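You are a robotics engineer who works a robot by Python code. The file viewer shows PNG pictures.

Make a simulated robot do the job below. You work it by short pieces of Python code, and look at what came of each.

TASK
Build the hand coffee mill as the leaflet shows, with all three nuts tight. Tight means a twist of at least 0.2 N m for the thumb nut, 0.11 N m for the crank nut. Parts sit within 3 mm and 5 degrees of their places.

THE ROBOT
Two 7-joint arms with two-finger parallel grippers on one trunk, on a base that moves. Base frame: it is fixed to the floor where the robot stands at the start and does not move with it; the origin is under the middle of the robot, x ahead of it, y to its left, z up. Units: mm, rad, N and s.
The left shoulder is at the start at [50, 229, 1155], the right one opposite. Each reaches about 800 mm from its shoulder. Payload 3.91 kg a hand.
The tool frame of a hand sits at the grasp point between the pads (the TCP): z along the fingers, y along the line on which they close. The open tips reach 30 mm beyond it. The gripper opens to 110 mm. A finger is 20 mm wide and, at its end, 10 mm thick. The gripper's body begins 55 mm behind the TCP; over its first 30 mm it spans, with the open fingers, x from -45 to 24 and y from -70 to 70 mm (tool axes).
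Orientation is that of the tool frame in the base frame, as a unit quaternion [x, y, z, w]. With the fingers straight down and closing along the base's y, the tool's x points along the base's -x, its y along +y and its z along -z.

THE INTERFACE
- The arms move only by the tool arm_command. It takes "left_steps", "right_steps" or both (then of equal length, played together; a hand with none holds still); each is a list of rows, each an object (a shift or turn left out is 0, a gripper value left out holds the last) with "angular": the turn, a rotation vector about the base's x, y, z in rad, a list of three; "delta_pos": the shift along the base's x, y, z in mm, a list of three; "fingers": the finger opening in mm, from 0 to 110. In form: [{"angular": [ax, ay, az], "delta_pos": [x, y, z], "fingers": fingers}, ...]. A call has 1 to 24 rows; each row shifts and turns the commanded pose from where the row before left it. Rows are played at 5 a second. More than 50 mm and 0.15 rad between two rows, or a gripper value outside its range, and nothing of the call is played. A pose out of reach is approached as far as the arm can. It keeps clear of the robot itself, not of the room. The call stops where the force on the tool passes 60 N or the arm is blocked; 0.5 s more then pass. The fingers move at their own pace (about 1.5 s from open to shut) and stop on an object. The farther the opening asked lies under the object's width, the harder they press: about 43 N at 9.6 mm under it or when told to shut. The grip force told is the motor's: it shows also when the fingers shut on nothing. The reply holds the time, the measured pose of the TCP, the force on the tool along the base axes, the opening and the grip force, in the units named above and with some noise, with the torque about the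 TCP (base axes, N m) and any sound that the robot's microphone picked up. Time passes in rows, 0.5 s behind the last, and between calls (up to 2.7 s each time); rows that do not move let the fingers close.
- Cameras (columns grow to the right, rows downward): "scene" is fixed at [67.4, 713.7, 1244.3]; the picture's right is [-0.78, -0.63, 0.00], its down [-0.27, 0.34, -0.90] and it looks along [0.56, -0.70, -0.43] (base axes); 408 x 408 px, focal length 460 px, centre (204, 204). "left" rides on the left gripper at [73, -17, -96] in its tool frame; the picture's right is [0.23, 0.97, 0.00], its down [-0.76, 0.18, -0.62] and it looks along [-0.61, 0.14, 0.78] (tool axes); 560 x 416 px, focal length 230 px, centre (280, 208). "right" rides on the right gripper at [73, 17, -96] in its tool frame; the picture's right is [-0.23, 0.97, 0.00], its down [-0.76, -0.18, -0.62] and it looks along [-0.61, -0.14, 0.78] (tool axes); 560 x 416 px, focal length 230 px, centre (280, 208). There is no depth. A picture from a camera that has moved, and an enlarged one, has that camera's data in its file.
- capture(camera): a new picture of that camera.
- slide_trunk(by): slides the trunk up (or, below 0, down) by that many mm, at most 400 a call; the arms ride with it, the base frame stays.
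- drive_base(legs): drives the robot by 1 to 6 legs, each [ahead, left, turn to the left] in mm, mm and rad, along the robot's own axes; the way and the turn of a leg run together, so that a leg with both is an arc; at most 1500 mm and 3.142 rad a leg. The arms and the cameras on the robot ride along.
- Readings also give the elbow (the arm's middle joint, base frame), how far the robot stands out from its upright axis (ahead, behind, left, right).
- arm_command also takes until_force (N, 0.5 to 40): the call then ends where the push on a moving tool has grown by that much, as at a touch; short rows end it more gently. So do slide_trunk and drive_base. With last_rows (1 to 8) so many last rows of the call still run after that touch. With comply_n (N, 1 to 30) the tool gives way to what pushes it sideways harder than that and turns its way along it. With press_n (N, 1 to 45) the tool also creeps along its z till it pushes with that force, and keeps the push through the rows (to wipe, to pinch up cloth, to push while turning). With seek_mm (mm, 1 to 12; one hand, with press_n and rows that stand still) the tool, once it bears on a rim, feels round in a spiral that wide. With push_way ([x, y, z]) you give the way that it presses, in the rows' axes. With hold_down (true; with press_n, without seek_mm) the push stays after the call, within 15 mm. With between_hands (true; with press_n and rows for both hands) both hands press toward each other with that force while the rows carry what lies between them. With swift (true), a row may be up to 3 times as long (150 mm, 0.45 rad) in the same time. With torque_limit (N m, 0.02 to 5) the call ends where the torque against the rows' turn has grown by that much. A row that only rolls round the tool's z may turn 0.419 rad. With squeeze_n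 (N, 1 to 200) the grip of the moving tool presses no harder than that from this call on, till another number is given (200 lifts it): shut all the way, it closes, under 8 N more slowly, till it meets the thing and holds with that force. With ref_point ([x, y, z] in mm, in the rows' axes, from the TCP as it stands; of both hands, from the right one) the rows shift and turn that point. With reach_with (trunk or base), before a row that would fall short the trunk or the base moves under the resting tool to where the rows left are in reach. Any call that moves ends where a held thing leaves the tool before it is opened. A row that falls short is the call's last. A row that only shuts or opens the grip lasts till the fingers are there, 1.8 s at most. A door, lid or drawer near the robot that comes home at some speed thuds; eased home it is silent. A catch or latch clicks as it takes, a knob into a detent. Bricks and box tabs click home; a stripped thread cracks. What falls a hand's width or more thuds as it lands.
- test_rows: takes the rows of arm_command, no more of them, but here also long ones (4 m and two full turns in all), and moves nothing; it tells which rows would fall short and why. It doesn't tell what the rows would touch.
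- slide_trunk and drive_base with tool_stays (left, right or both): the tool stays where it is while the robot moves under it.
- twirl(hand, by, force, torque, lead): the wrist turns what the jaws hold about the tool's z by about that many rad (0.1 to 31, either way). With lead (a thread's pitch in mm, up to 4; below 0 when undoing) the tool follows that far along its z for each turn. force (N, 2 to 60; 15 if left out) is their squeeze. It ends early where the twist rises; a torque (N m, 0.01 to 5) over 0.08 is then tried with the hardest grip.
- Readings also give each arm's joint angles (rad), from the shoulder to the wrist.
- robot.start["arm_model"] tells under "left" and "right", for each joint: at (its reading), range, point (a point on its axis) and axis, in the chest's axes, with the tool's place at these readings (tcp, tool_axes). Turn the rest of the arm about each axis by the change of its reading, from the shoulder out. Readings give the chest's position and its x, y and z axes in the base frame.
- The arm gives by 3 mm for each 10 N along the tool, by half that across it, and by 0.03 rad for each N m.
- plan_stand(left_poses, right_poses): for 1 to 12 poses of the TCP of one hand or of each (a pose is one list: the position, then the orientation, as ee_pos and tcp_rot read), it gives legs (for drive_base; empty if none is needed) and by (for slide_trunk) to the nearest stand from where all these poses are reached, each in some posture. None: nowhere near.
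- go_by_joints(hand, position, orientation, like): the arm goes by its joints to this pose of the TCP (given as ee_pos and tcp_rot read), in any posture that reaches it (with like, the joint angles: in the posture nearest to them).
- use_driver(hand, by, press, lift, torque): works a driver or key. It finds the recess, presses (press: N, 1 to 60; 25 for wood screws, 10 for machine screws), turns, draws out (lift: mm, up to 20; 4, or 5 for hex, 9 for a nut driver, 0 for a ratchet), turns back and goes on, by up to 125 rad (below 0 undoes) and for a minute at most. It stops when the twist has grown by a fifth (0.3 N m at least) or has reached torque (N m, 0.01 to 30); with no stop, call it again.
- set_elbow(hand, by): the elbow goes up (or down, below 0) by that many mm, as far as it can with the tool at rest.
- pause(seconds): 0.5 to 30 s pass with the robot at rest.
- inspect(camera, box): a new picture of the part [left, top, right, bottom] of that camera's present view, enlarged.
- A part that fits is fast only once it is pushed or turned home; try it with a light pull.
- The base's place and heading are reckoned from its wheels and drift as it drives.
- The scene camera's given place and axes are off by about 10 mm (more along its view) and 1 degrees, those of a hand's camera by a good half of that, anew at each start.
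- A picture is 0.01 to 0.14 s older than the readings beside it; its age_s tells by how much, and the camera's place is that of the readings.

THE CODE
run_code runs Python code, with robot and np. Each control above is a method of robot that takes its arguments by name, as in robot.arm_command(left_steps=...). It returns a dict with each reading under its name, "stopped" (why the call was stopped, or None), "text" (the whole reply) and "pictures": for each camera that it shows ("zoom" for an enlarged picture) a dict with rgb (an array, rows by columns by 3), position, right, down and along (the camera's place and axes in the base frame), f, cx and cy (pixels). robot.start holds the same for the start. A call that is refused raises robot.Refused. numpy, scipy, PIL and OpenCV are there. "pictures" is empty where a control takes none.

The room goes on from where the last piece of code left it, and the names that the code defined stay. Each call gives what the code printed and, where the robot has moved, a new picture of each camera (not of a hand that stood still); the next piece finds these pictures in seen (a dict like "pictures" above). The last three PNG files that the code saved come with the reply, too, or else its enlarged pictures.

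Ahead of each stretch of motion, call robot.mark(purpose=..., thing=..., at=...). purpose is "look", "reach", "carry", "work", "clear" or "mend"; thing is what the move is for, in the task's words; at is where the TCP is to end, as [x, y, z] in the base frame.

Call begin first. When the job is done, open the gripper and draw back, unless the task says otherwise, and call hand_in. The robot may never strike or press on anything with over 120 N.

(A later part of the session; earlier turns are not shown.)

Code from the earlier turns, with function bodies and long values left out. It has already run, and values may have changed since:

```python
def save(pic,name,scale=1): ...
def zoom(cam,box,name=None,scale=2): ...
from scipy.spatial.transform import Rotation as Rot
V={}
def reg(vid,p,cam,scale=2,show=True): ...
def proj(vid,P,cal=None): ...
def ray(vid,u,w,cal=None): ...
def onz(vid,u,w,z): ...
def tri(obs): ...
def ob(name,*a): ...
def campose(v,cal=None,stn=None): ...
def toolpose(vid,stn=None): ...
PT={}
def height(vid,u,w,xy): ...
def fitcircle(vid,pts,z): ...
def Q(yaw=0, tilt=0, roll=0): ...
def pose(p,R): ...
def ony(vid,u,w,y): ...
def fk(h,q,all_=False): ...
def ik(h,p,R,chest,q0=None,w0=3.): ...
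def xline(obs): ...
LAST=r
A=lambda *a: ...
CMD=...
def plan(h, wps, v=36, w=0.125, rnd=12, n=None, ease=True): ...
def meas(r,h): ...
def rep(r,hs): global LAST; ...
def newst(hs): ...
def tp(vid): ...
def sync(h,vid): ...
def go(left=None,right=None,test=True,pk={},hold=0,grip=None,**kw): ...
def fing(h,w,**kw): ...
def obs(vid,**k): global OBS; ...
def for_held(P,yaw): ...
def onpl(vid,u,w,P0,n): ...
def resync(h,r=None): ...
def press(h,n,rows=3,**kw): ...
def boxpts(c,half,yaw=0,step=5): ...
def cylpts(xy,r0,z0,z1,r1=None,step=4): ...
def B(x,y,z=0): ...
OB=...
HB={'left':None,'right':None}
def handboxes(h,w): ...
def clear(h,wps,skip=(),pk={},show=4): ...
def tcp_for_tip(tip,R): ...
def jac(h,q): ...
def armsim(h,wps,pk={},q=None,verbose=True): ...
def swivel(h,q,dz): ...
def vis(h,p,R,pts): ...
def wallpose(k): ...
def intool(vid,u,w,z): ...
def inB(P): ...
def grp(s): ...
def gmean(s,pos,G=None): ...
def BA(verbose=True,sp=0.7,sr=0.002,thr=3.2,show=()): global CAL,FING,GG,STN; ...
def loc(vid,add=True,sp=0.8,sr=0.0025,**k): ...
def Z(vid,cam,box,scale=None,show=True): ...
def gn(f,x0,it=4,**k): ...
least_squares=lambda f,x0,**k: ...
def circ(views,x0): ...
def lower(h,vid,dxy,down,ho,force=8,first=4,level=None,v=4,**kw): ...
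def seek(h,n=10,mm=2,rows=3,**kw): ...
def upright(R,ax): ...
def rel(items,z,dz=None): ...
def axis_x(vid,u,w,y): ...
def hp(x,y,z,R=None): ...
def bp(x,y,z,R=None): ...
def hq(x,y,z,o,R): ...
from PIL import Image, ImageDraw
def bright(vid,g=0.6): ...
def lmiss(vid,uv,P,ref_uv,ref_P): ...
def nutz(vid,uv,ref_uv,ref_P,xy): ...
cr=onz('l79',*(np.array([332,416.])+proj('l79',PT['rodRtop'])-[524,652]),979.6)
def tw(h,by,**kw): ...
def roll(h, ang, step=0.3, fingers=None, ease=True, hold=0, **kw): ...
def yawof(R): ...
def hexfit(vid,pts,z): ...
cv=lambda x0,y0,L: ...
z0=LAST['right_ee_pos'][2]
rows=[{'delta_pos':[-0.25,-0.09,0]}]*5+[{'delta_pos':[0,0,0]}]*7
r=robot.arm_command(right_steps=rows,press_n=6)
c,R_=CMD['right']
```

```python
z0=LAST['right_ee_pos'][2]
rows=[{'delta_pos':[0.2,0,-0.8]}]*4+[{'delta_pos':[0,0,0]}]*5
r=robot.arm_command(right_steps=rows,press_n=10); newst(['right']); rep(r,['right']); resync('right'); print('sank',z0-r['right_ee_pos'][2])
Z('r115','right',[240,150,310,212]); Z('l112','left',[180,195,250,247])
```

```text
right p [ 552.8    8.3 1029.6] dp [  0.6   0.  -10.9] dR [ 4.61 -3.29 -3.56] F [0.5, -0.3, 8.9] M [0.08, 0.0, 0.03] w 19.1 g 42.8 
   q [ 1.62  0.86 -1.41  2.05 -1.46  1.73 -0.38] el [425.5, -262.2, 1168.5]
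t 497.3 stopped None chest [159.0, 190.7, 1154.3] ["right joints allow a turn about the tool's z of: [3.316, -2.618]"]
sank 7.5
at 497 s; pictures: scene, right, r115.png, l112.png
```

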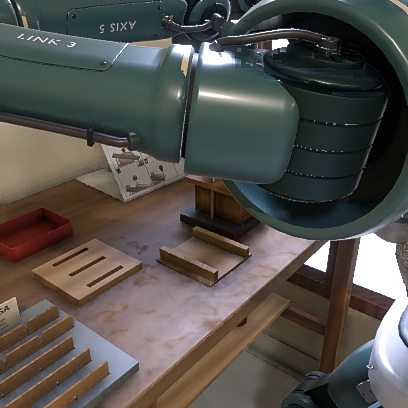

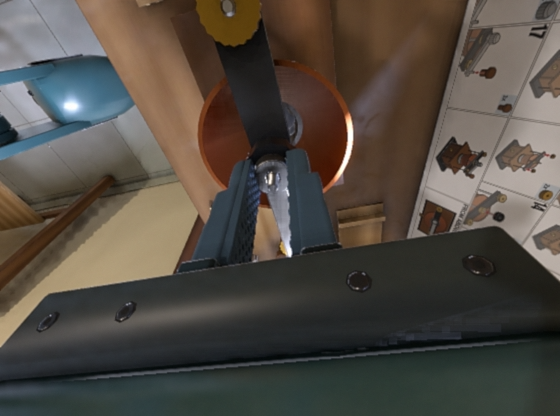

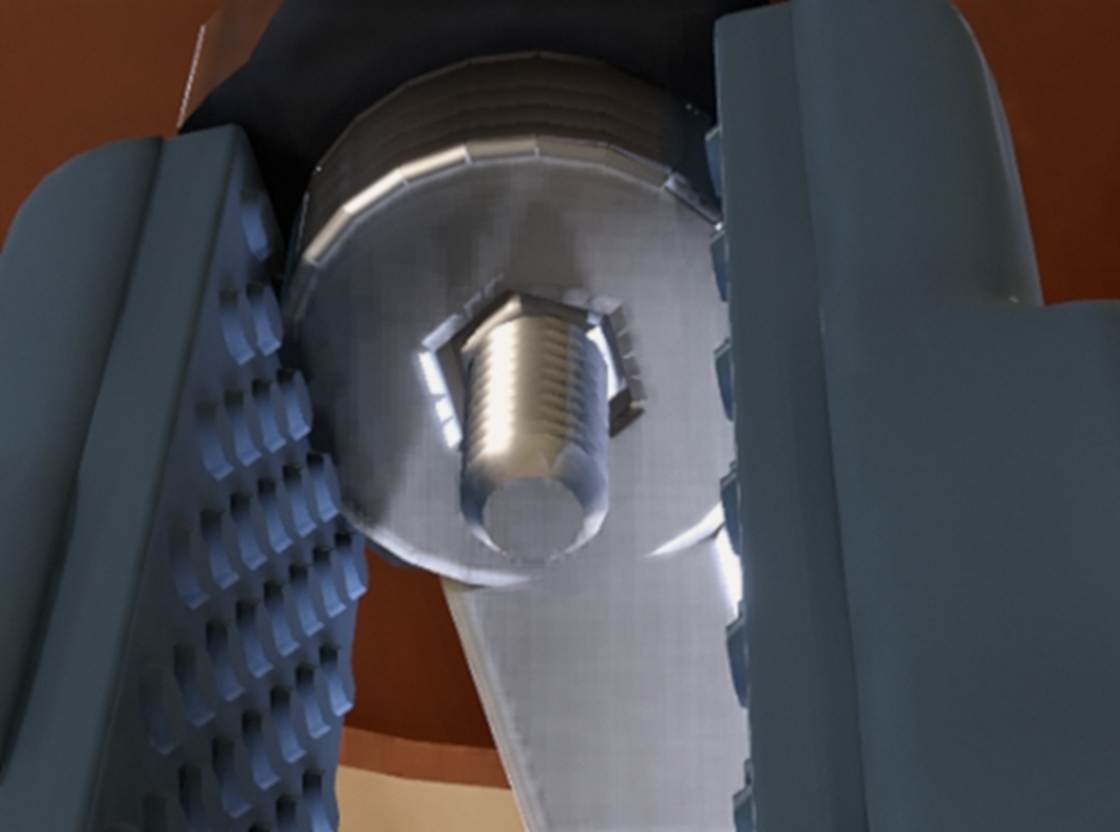

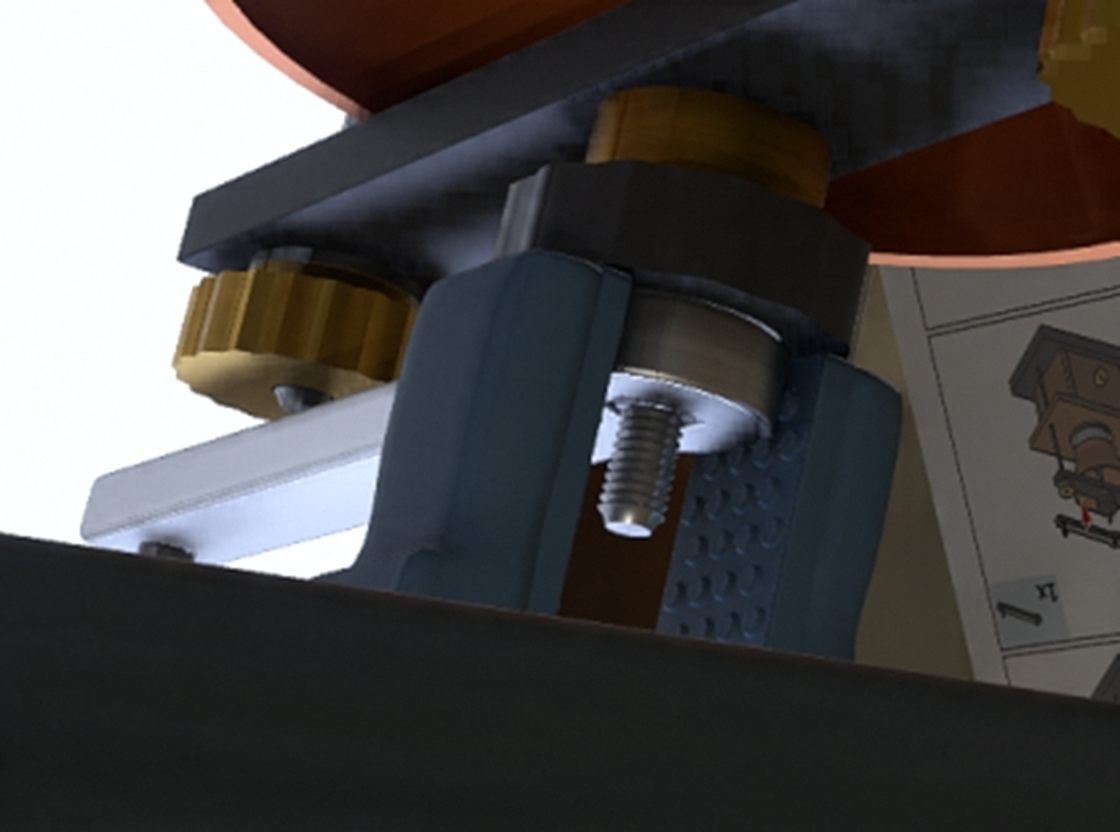

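```python
HB['right']=None
OB['crank']=np.vstack([boxpts(A(553.9,-42,1003.5),A(7,62,4),1.0),cylpts((554.7,-91),4,1007,1023)])
robot.mark(purpose='clear',thing='crank',at=[553,8,1056])
fing('right',31)
CMD['right']=[A(553.0,9.2,1028.0),CMD['right'][1]]
c0=CMD['right'][0]
Rn=Q(-90,0)
ph=A(437.0,-276.0,826+30)
wp=[(c0+[0,0,24],None),(c0+[-14,-8,38],None),(A(490,-100,1055),Rn),(A(442,-262,945),Rn,38),(ph+[0,0,25],Rn),(ph,Rn)]
pk=dict(v=[14,24,38,38,28,12],rnd=7)
clear('right',wp,pk=pk,show=7)
robot.mark(purpose='reach',thing='crank nut',at=(ph-[0,0,8]).tolist())
go(right=wp,pk=pk)
Z('r116','right',[150,20,490,273]); Z('l113','left',[180,165,280,239])
```

```text
right p [ 552.6    8.2 1029.7] dp [-0.2 -0.1  0.1] dR [ 4.61 -3.29 -3.56] F [0.0, -0.2, 0.4] M [0.02, 0.0, 0.0] w 31.0 g 0.1 
   q [ 1.62  0.86 -1.4   2.05 -1.45  1.74 -0.38] el [425.5, -262.2, 1168.5]
t 498.3 stopped None chest [159.4, 190.5, 1154.3] ["right joints allow a turn about the tool's z of: [3.316, -2.618]"]
right 17 rows; wheel/tip1 0@0, nuts/tip-1 6@15, crank/tip-1 9@0, shaft/tip1 9@2, tray/tip1 10@16, bush2/tip-1 12@0, knob/fin1 17@16, bridge/tip-1 20@0, table/tip1 25@16
right p [ 437.9 -276.7  853.7] dp [ 0.9 -0.7 -2.3] dR [ 4.24 -1.41 -5.66] F [-0.8, -0.1, -0.7] M [0.01, -0.03, 0.02] w 38.1 g 0.0 
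   q [ 1.25  1.76 -1.68  2.06 -1.72  1.17 -1.24] el [169.0, -347.4, 1164.8]
t 502.2 stopped None chest [158.4, 189.8, 1153.1] ["right joints allow a turn about the tool's z of: [4.189, -1.745]"]
at 502 s; pictures: scene, right, r116.png, l113.png
```

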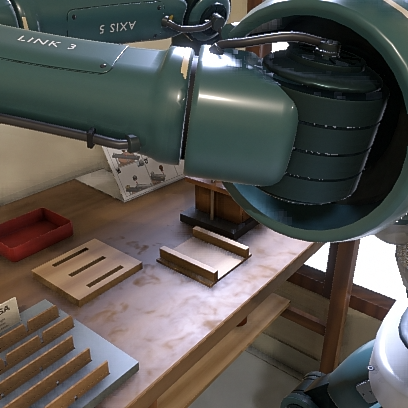

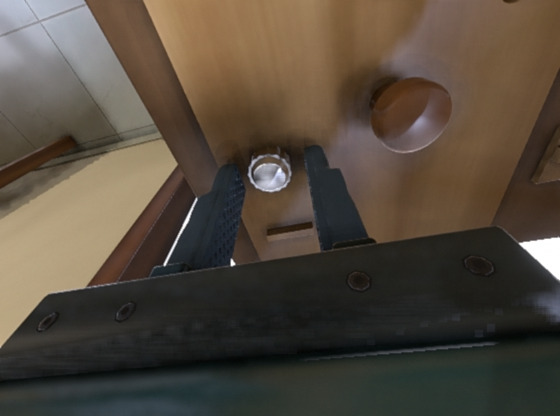

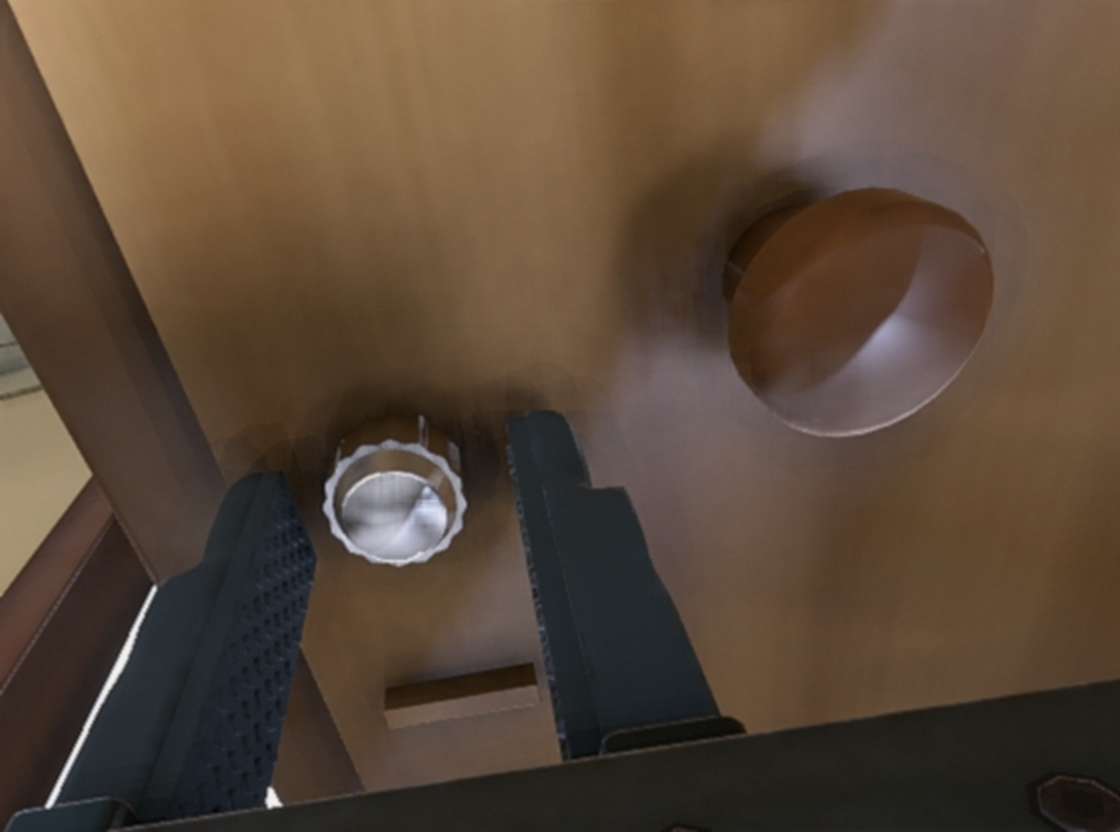

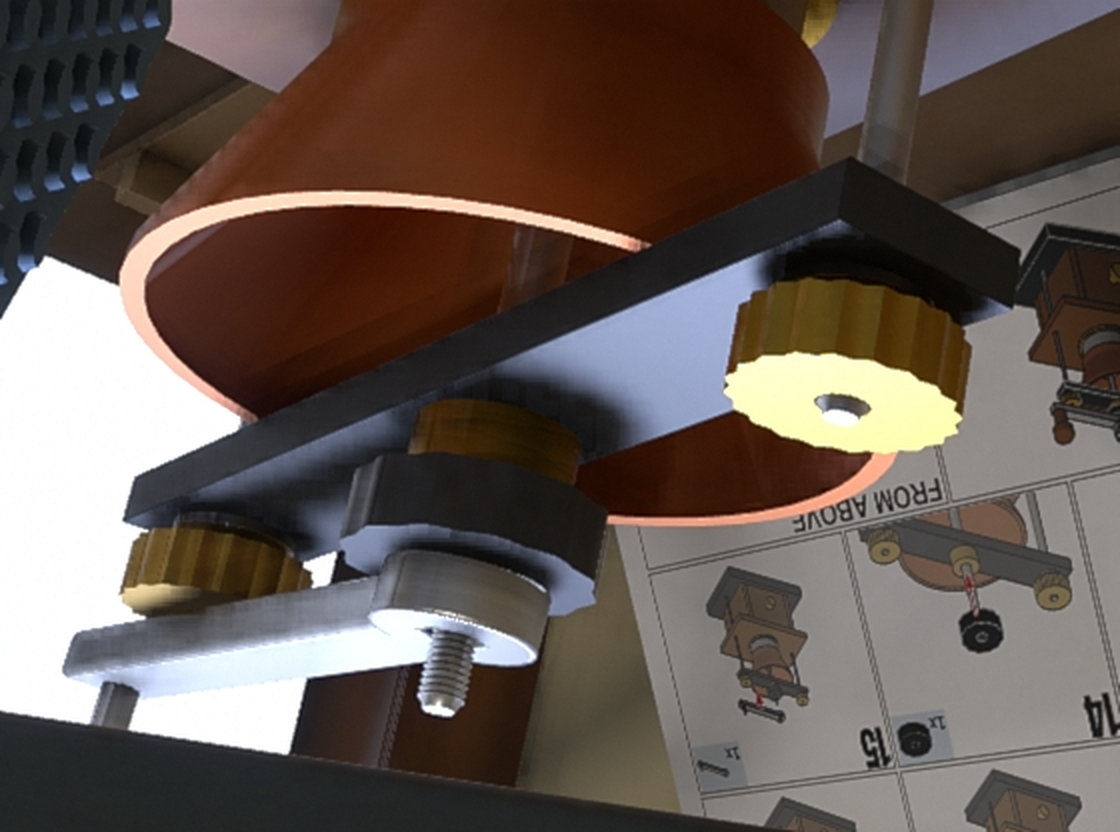

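```python
Z('l114','left',[232,165,372,255],show=False)
a=np.asarray(V['l114']['rgb'],np.uint8)[::-1,::-1]; a=np.clip((a/255.)**0.7*280,0,255).astype(np.uint8); Image.fromarray(a).resize((a.shape[1]*3,a.shape[0]*3),Image.LANCZOS).save('l114.png')
Z('l115','left',[180,200,240,240])
off=proj('l113',PT['rodLtop'])-[842,419]
def onx(vid,u,v,x):
    c,d=ray(vid,u,v); return c+d*(x-c[0])/d[0]
print([onx('l113',*(np.array(uv)+off),x) for uv,x in [((63,668),547.9),((372,619),546.5),((74,633),547.9),((378,577),546.5)]])
```

```text
[array([ 547.9 , -101.73,  998.61]), array([ 546.5 ,   -3.49, 1006.53]), array([ 547.9 , -101.26,  992.8 ]), array([ 546.5 ,   -4.52, 1000.45])]
at 502 s; pictures: l114.png, l115.png
```

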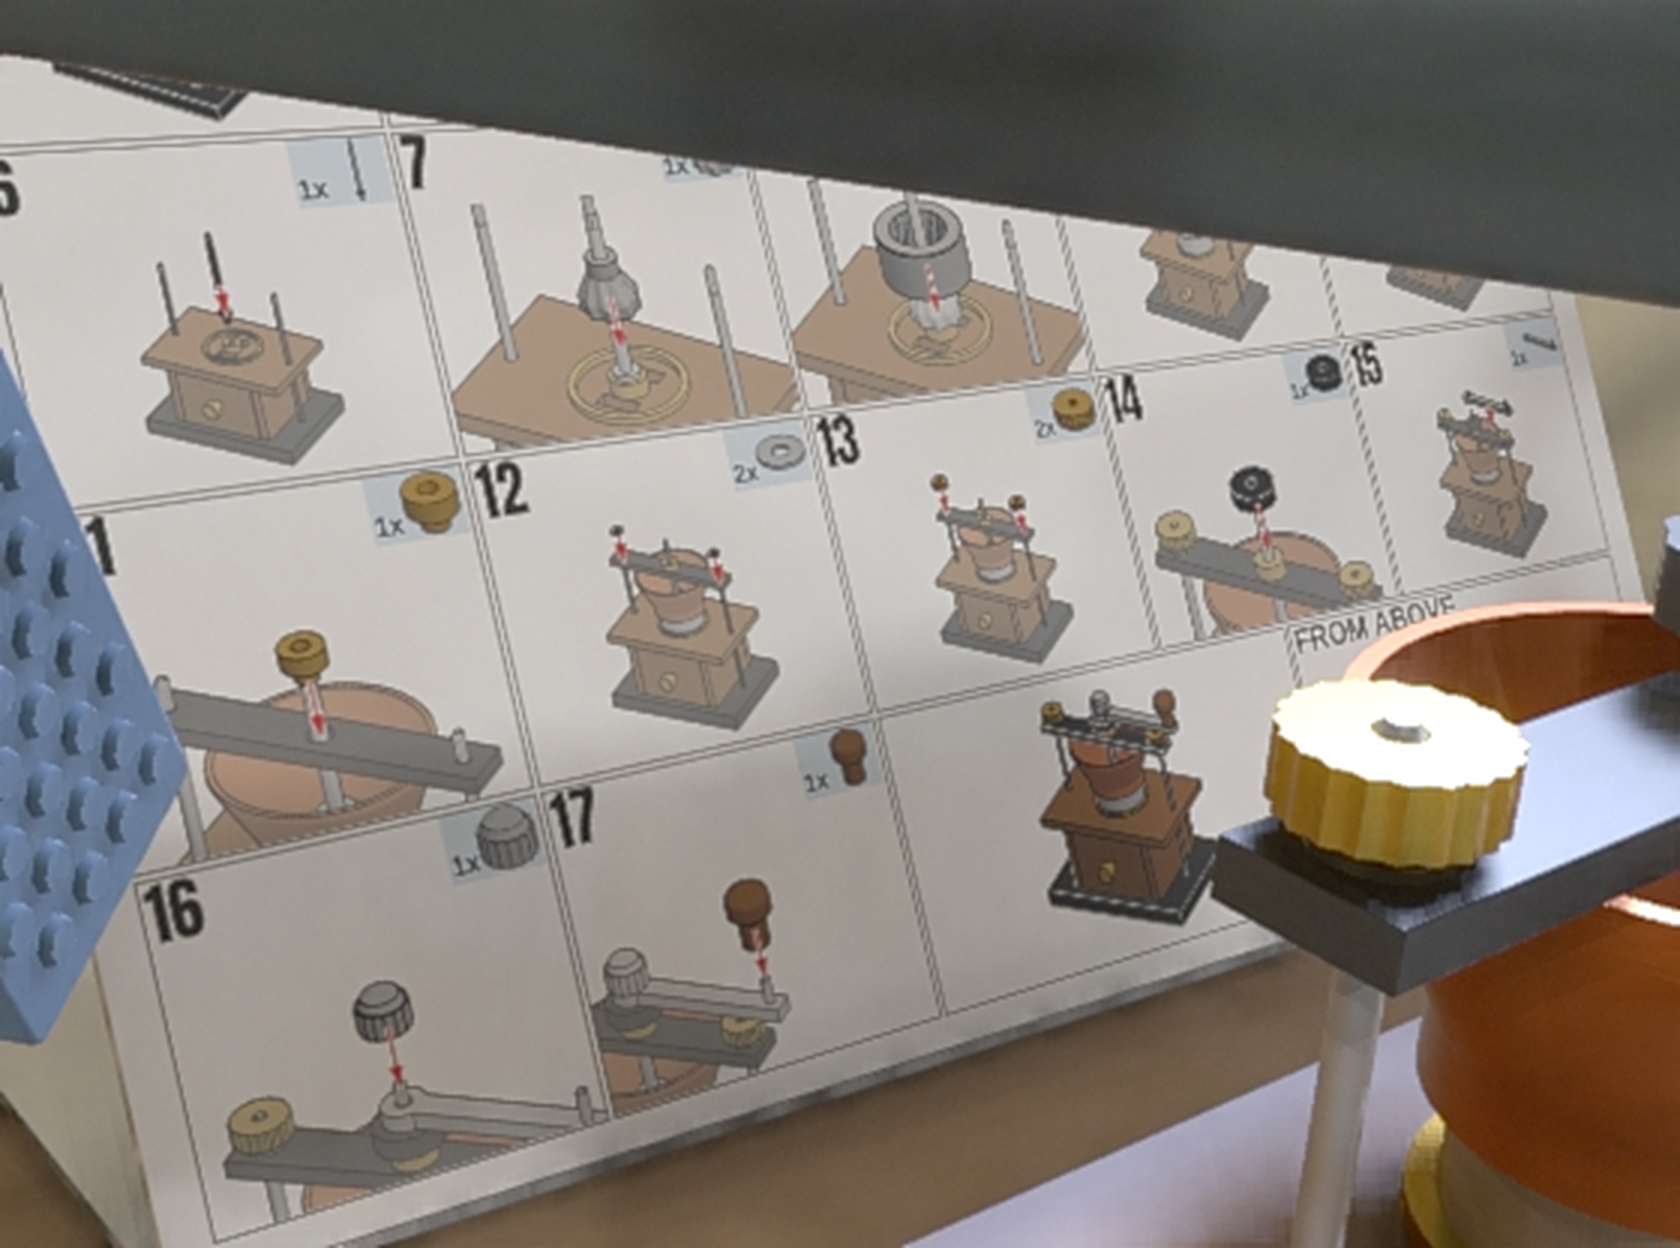

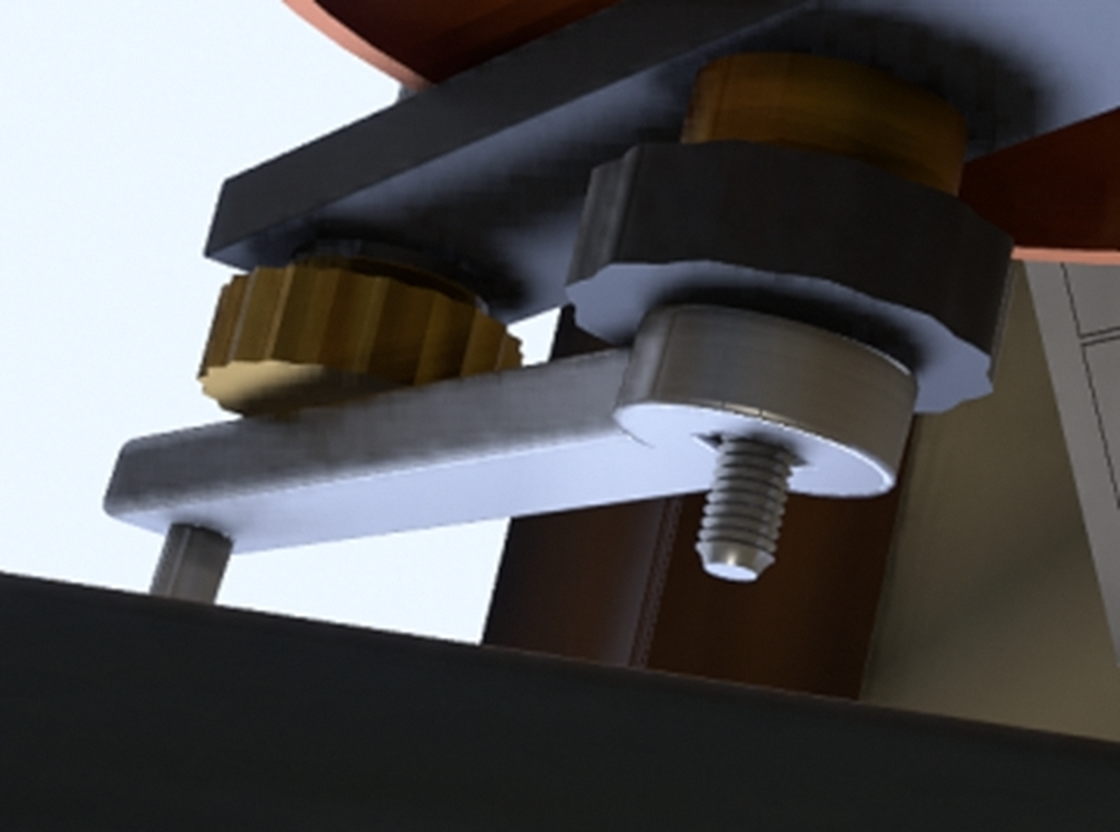

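```python
PT['cnut']=A(437.1,-275.6,828.05)
kp=[(323,507),(334,467),(360,446),(389,439),(420,446),(446,459),(467,502),(451,540),(400,567),(352,551)]
Z('r117','right',[0,0,560,416],show=False); print(proj('r117',PT['holeB']))
loc('r116',rg1=(537,703),rg2=(388,728),cnut=(395,502))
p,R=tp('r116'); c,rr,e=fitcircle('r116',kp,828.05); print(c,rr,e); nt=np.r_[c,828.05]
print('tip',p+R.apply([0,0,30]),'nut in tool',R.inv().apply(nt-p), R.apply([0,0,1]))
print('knob',fitcircle('r116',[(727,320),(752,255),(810,205),(875,187),(940,205),(985,245),(994,290),(965,365),(910,415),(845,437),(785,422),(742,375)],843))
sync('right','r116'); c0=CMD['right'][0]
tgt=A(nt[0],nt[1],817.6+30); print(tgt-c0)
go(right=[(tgt,Q(-90,0),32)],pk=dict(v=4))
Z('r118','right',[190,120,370,254])
```

```text
[1038.12  -35.72]
loc [ 0.4  -0.42  0.05] [ 0.34 -0.84  4.23] res {'rg2': [2.9, -1.1], 'cnut': [-3.7, 1.6]}
 tool [ 439.44 -276.2   854.69] vs cmd [ 2.44 -0.2  -1.31] [ 3.06 -2.33  0.37]
[ 437.52 -276.23] 12.540796132303287 0.3380684260822946
tip [ 439.51 -276.11  824.69] nut in tool [-0.11 -1.98 26.64] [ 0.  0. -1.]
knob (array([ 505.96, -255.6 ]), np.float64(16.34856648006868), np.float64(1.7191441228083466))
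sync [ 2.44 -0.2  -1.31] [ 3.06 -2.33  0.37]
[-1.92 -0.03 -7.09]
right p [ 434.6 -275.8  846.2] dp [-2.92  0.43 -1.4 ] dR [-2.83  5.66 -5.66] F [0.2, -0.2, 0.4] M [0.01, 0.02, 0.01] w 32.4 g 0.1 
   q [ 1.24  1.76 -1.69  2.06 -1.74  1.16 -1.23] el [173.6, -349.0, 1161.6]
t 503.1 stopped None chest [158.5, 189.8, 1153.1] ["right joints allow a turn about the tool's z of: [4.189, -1.745]"]
at 503 s; pictures: scene, right, r118.png
```

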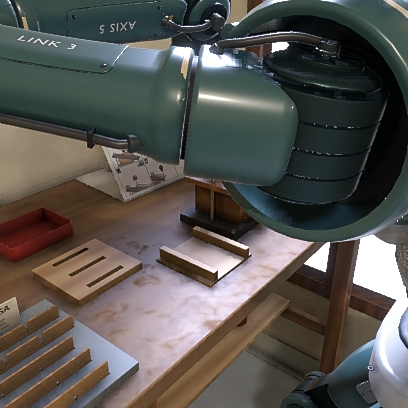

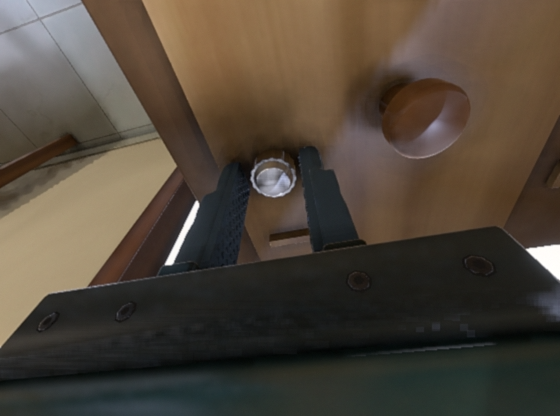

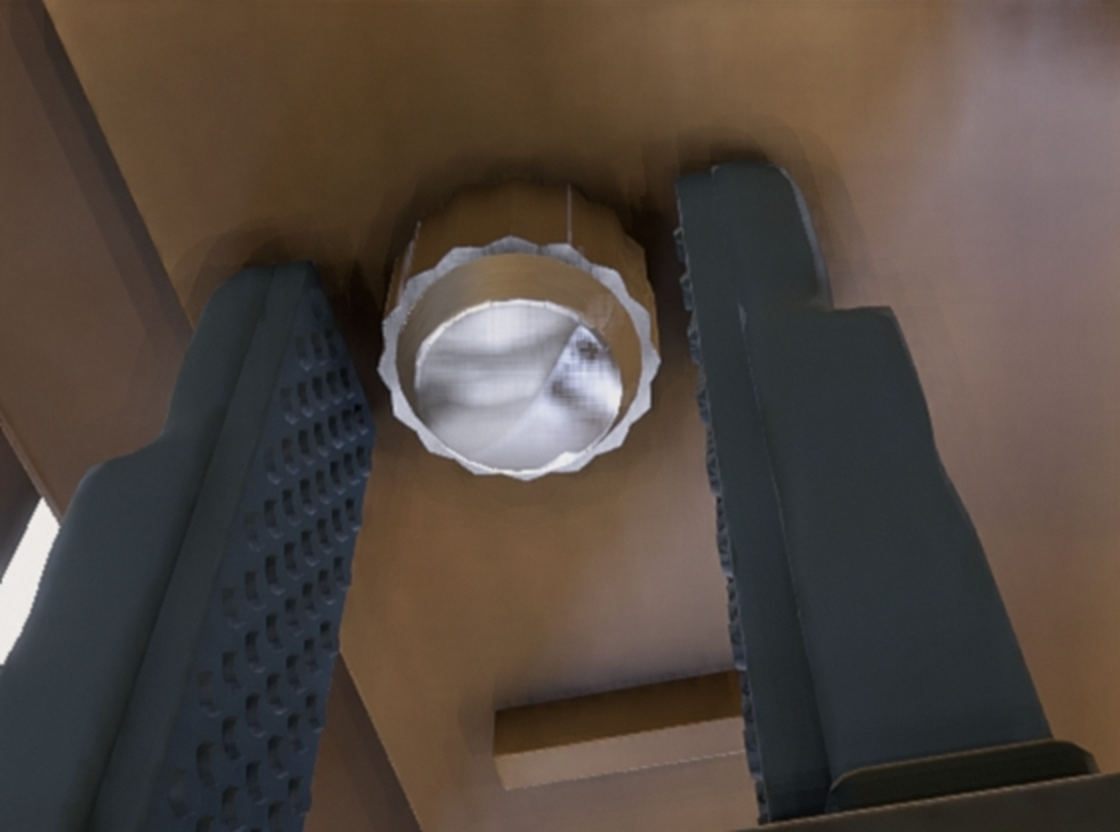

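```python
def toolcircle(vid,pts,z):
    P=np.array([intool(vid,*p,z)[:2] for p in pts]); A_=np.c_[2*P,np.ones(len(P))]; s=np.linalg.lstsq(A_,(P**2).sum(1),rcond=None)[0]
    r=np.sqrt(s[2]+s[0]**2+s[1]**2); return s[:2],r,np.abs(np.linalg.norm(P-s[:2],axis=1)-r).max()
kp2=[(379,370),(385,322),(408,279),(457,248),(512,237),(570,244),(618,272),(648,313),(660,360),(651,407),(621,445),(578,471),(527,480),(475,473),(429,451),(395,414)]
for z in (18.5,19.1,20): print(z,toolcircle('r118',kp2,z))
PT['cnut']=A(437.3,-276.1,828.05)
loc('r118',rg2=(505,789),cnut=(520,364))
p,R=tp('r118'); print(R.inv().apply(PT['cnut']-p))
print(tri([('r116',395,502),('r118',520,364),('r85',532,631),('r24',226,268),('r87',530,658)]))
```

```text
18.5 (array([0.9 , 0.76]), np.float64(12.362786332723045), np.float64(0.14577035438441044))
19.1 (array([0.55, 0.66]), np.float64(12.431478587744017), np.float64(0.14658030887913043))
20 (array([0.03, 0.5 ]), np.float64(12.534516970275469), np.float64(0.14779524062127614))
loc [ 0.14  0.84 -0.82] [ 1.77 -0.67  3.37] res {}
 tool [ 436.84 -276.8   847.2 ] vs cmd [-0.68 -0.58 -0.4 ] [-0.57  4.1   1.43]
[ 0.71  0.54 19.14]
(array([ 437.38, -275.62,  828.18]), [0.48373239263718104, 0.40866172672501594, 0.25402801504028816, 0.3691247233020714, 0.26968303723774795])
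at 503 s; pictures: none, as the robot has not moved
```

```python
sync('right','r118')
fing('right',8,squeeze_n=30)
no=A(0.55,0,19.1)
Rr=CMD['right'][1]; Rt=Q(-90,0)
OB.pop('nuts',None)
HB['right']=(no+[0,0,4],A(12,12,9),Rot.identity(),24)
c0=CMD['right'][0]; SH=A(552.9,8.2,1018.7)
BIAS=A(0.3,0,0)
wp=[(c0+[0,0,22],Rr),(c0+[8,25,120],Rt),(hq(485,-100,1040,no,Rt),Rt),(hq(SH[0]-6,SH[1]-3,1054,no,Rt)+BIAS,Rt),(hq(SH[0],SH[1],1044,no,Rt)+BIAS,Rt),(hq(SH[0],SH[1],1035,no,Rt)+BIAS,Rt)]
pk=dict(v=[12,34,38,30,10,6],rnd=6)
clear('right',wp,pk=pk,show=7)
robot.mark(purpose='carry',thing='crank nut',at=hq(SH[0],SH[1],1024,no,Rt).tolist())
go(right=wp,pk=pk,hold=2)
Z('r119','right',[90,0,440,260]); Z('r120','right',[220,120,330,202]); Z('l116','left',[195,200,250,241])
```

```text
sync [-0.68 -0.58 -0.4 ] [-0.57  4.1   1.43]
right p [ 434.5 -275.9  846.3] dp [-2.34  0.9  -0.9 ] dR [-2.28  1.55 -7.09] F [-0.4, -0.2, 2.6] M [0.02, -0.01, 0.02] w 24.2 g 25.7 
   q [ 1.24  1.76 -1.69  2.06 -1.73  1.16 -1.23] el [173.6, -349.0, 1161.6]
t 504.3 stopped None chest [158.3, 189.9, 1153.2] ["right joints allow a turn about the tool's z of: [4.189, -1.745]"]
right 18 rows; tray/held 1@0, shaft/held 3@17, crank/held 14@17, table/held 15@0, wheel/held 23@17, knob/fin1 24@0, bush2/held 33@17, ridges/held 40@0, nutR/tip1 42@11
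right p [ 551.4    7.6 1053.3] dp [-1.8  -0.05 -0.8 ] dR [-1.41  4.24 -5.66] F [0.7, -0.1, -0.2] M [0.02, 0.03, -0.01] w 24.2 g 25.6 
   q [ 1.64  0.84 -1.35  2.03 -1.41  1.79 -0.36] el [428.8, -256.3, 1177.2]
t 508.4 stopped None chest [160.0, 190.6, 1154.9] ["right joints allow a turn about the tool's z of: [3.316, -2.618]"]
at 508 s; pictures: scene, right, r119.png, r120.png, l116.png
```

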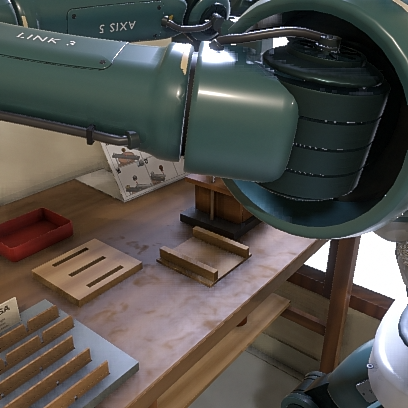

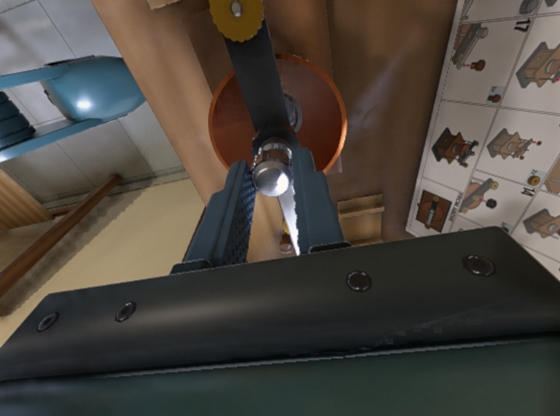

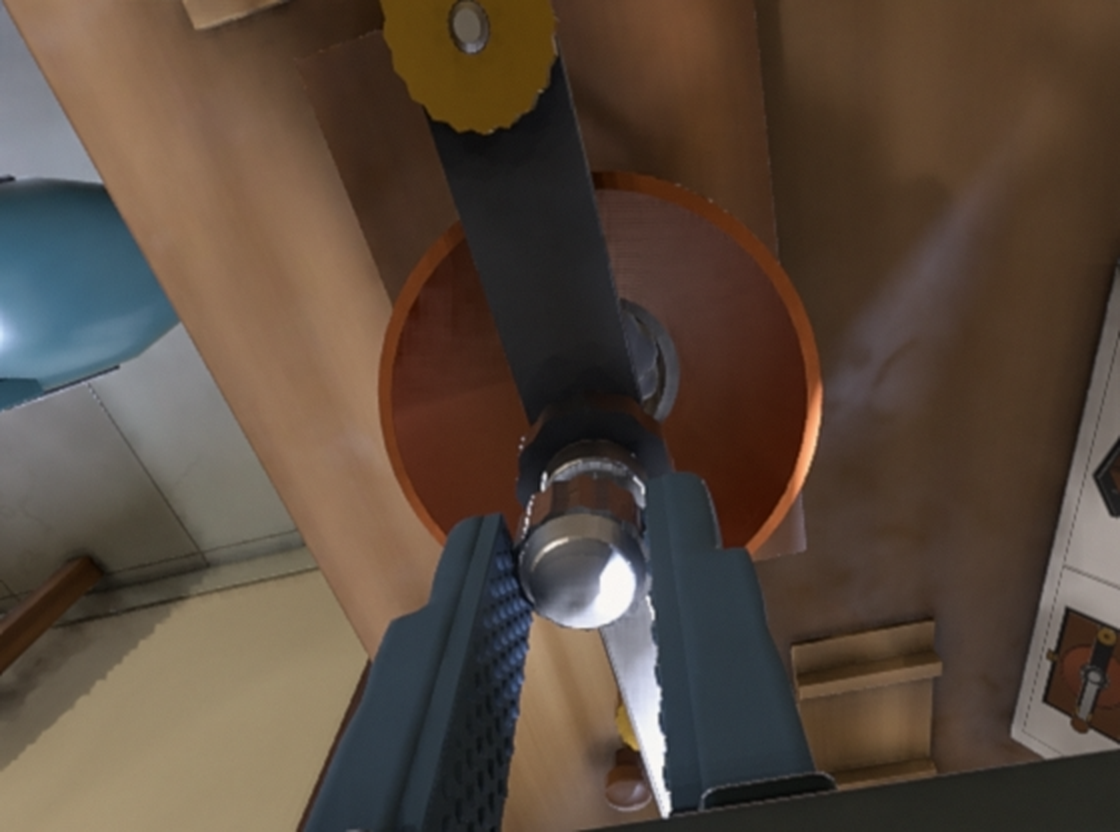

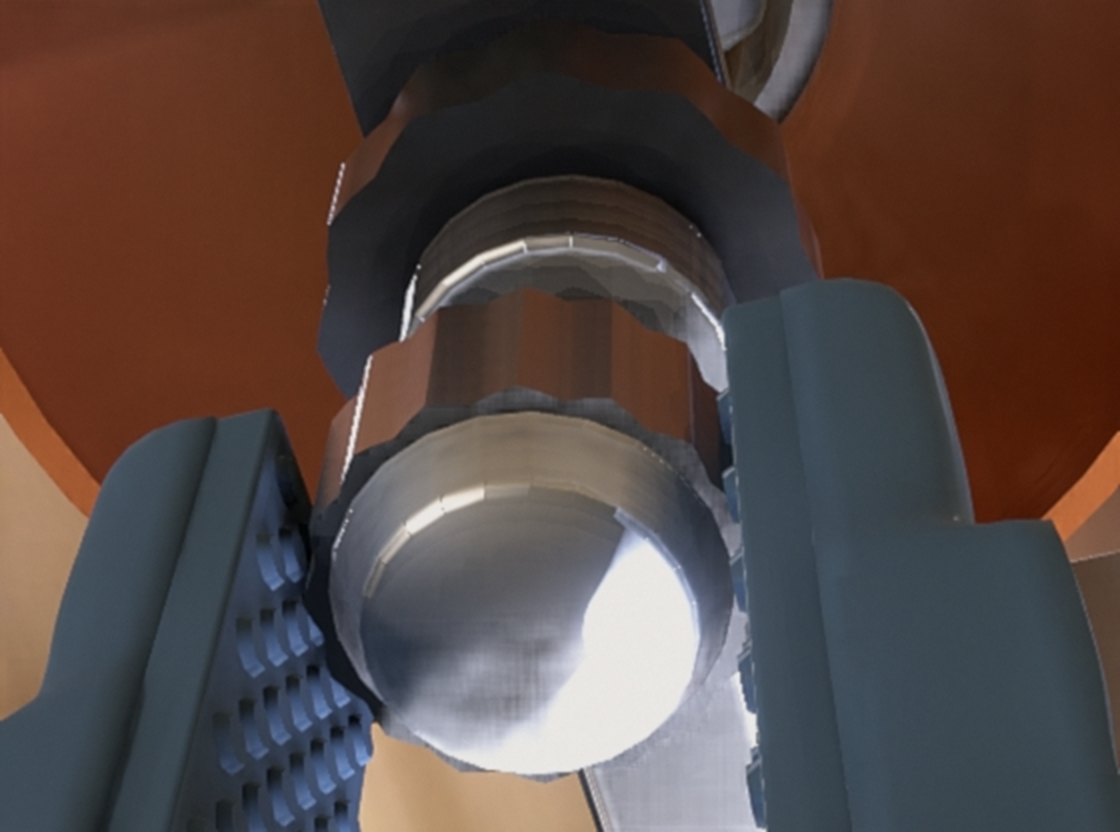

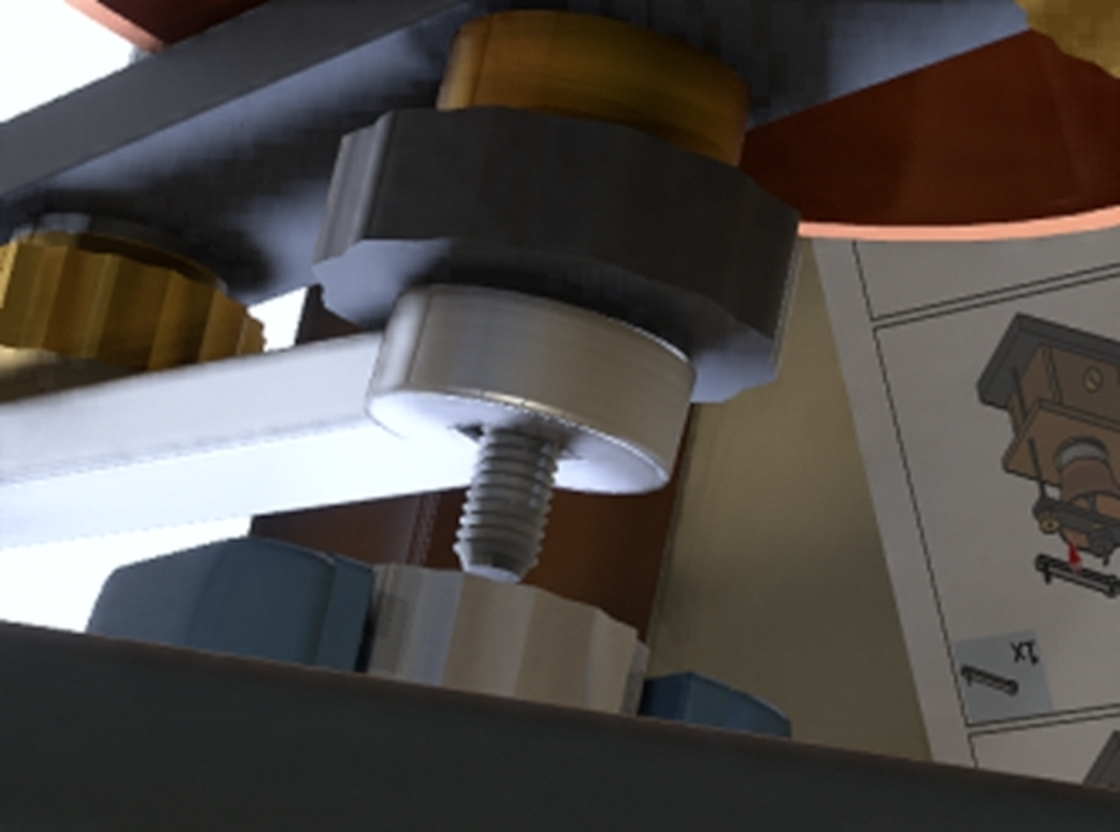

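```python
tc=toolcircle('r120',[(520,386),(428,404),(612,400),(690,440),(352,455),(545,781),(465,772)],19.1); print(tc)
no=A(tc[0][0],tc[0][1],19.1)
loc('r119',rodLtop=(467,26),uFL=(295,60),uBR=(806,550))
p,R=tp('r119'); nt=p+R.apply(no); nb=p+R.apply(no+[0,0,12.5]); print('nut',nt,nb)
print('hub',fitcircle('r120',[(415,315),(470,262),(525,240),(572,236),(620,243),(665,262),(722,325)],1009.0))
print('wheel',fitcircle('r120',[(318,345),(330,222),(412,120),(560,72),(685,97),(785,182)],999.5))
off=proj('l116',PT['rodLtop']); off=proj('l116',cr)-proj('l102',cr)+proj('l102',PT['rodRtop'])-[73,419]
st=onz('l116',*(np.array([493,574])+off),1018.7); print('shaft left',st)
a=np.linspace(0,6.28,400); ring=np.c_[nb[0]+12.45*np.cos(a),nb[1]+12.45*np.sin(a),np.full(400,nb[2])]
q=proj('l116',ring)-off; print('right extreme',q[q[:,0].argmax()],'obs 648,645; at u=465',q[(np.abs(q[:,0]-465)<2)],'obs 571')
```

```text
(array([0.86, 0.02]), np.float64(12.344114844907168), np.float64(0.10151858276067927))
loc [ 0.54 -0.35 -0.26] [-0.99 -1.29  2.82] res {}
 tool [ 551.87    7.51 1054.16] vs cmd [-1.33 -0.14  0.06] [-3.06 -0.54 -1.  ]
nut [ 551.91    8.31 1035.06] [ 551.91    8.27 1022.56]
hub (array([553.  ,   6.41]), np.float64(10.960810328984808), np.float64(0.09169460148476816))
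wheel (array([553.22,   7.06]), np.float64(16.88078925405103), np.float64(0.0751824030990349))
shaft left [ 552.76    8.71 1018.7 ]
right extreme [646.46 652.88] obs 648,645; at u=465 [[466.87 577.24]
 [463.94 576.74]
 [464.24 666.21]
 [466.98 666.68]] obs 571
at 508 s; pictures: none, as the robot has not moved
```

```python
sync('right','r119'); c,R_=CMD['right']; z0=LAST['right_ee_pos'][2]
r=go(right=[(c+[1.15,-0.65,-1.5],Q(-90,0)),(c+[1.15,-0.65,-6],None),(c+[1.15,-0.65,-15],None)],pk=dict(v=[0.9,1.5,2],rnd=0),until_force=4)
print('sank',z0-r['right_ee_pos'][2])
if r['stopped']: resync('right')
Z('r121','right',[220,120,330,202]); Z('l117','left',[195,200,250,241])
```

```text
sync [-1.33 -0.14  0.06] [-3.06 -0.54 -1.  ]
right p [ 552.7    6.9 1042.9] dp [-0.32  0.04  3.74] dR [-4.24  4.24 -5.66] F [1.3, -0.2, 1.3] M [-0.02, -0.01, -0.02] w 24.2 g 25.6 
   q [ 1.62  0.85 -1.36  2.03 -1.43  1.78 -0.37] el [427.2, -260.3, 1170.1]
t 511.1 stopped stopped in row 11 (right hand): the force on the tool changed by as much as was asked; the commanded pose now lies on the row's line, as far along as the tool got chest [159.9, 190.6, 1154.8] ["right joints allow a turn about the tool's z of: [3.316, -2.618]", "stopped in row 11 (right hand): the force on the tool changed by as much as was asked; the commanded pose now lies on the row's line, as far along as the tool got"]
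sank 10.399999999999864
at 511 s; pictures: scene, right, r121.png, l117.png
```

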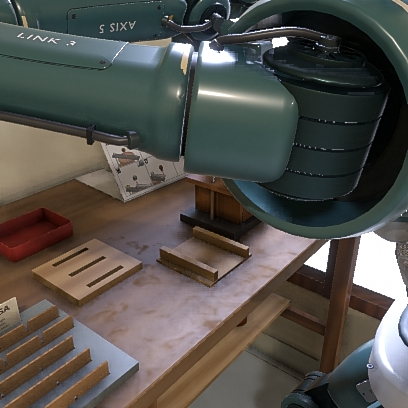

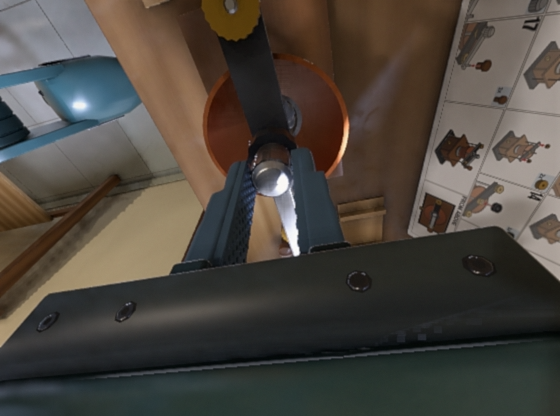

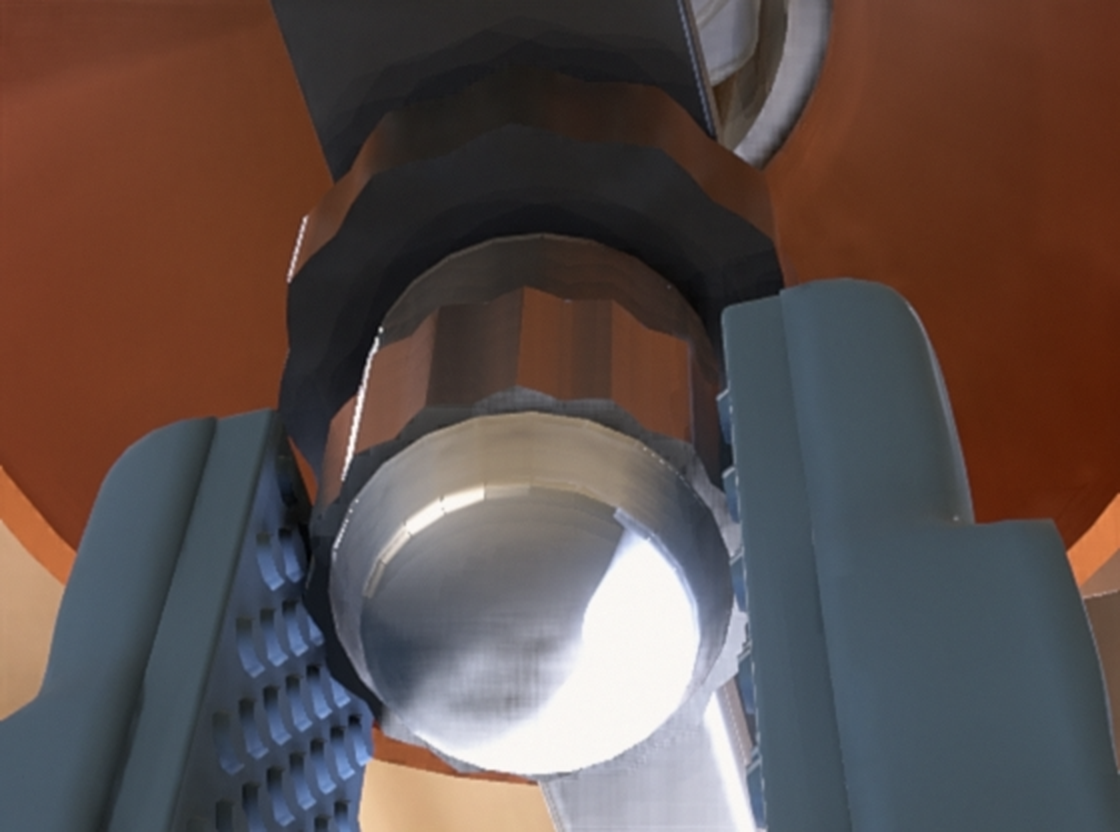

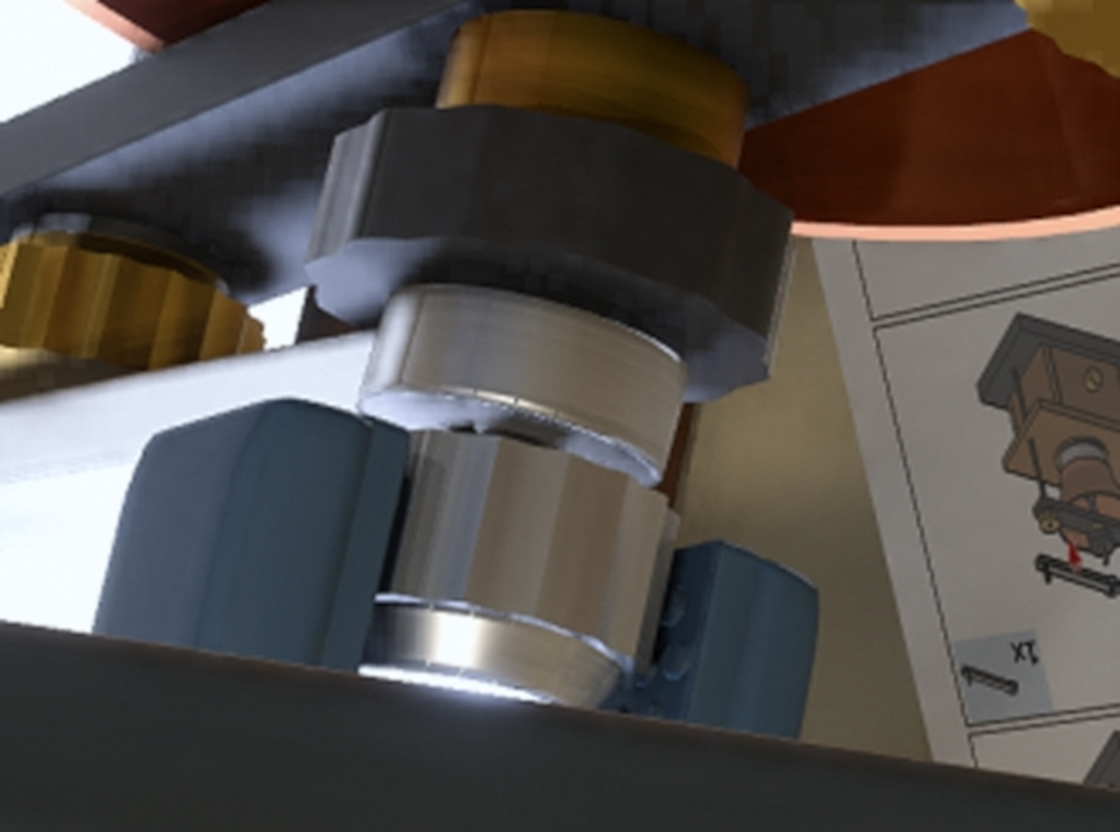

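```python
def stroke(h,ang,step=0.18,pitch=1.0,hold=0,**kw):
    n=int(np.ceil(abs(ang)/step))+1; w=np.ones(n); w[0]=w[-1]=0.5; w=w/w.sum()*ang
    rows=[{'angular':[0,0,float(a)],'delta_pos':[0,0,float(a/(2*np.pi)*pitch)]} for a in w]+[{'delta_pos':[0,0,0]}]*hold
    r=robot.arm_command(**{h+'_steps':rows},**kw); newst([h])
    CMD[h]=[CMD[h][0]+[0,0,ang/(2*np.pi)*pitch],Rot.from_euler('z',ang)*CMD[h][1]]; rep(r,[h]); p,R=meas(r,h)
    if r['stopped']: CMD[h]=[CMD[h][0],R]
    print('yaw',yawof(R)); return r
robot.mark(purpose='work',thing='crank nut',at=[553,7.5,1039])
stroke('right',-np.radians(120),0.14,hold=1)
Z('l118','left',[130,130,330,278])
```

```text
right p [ 553.8    7.1 1042.1] dp [ 1.1   0.2  -0.47] dR [-1.93  0.52 -0.31] F [0.8, -0.2, 0.4] M [0.01, -0.1, 0.02] w 24.2 g 25.2 
   q [ 1.69  0.85 -1.44  2.03 -1.4   1.74  1.72] el [428.4, -261.4, 1179.3]
t 514.7 stopped None chest [159.5, 190.5, 1152.0] ["right joints allow a turn about the tool's z of: [1.222, -4.712]"]
yaw 149.98220130319353
at 515 s; pictures: scene, right, l118.png
```

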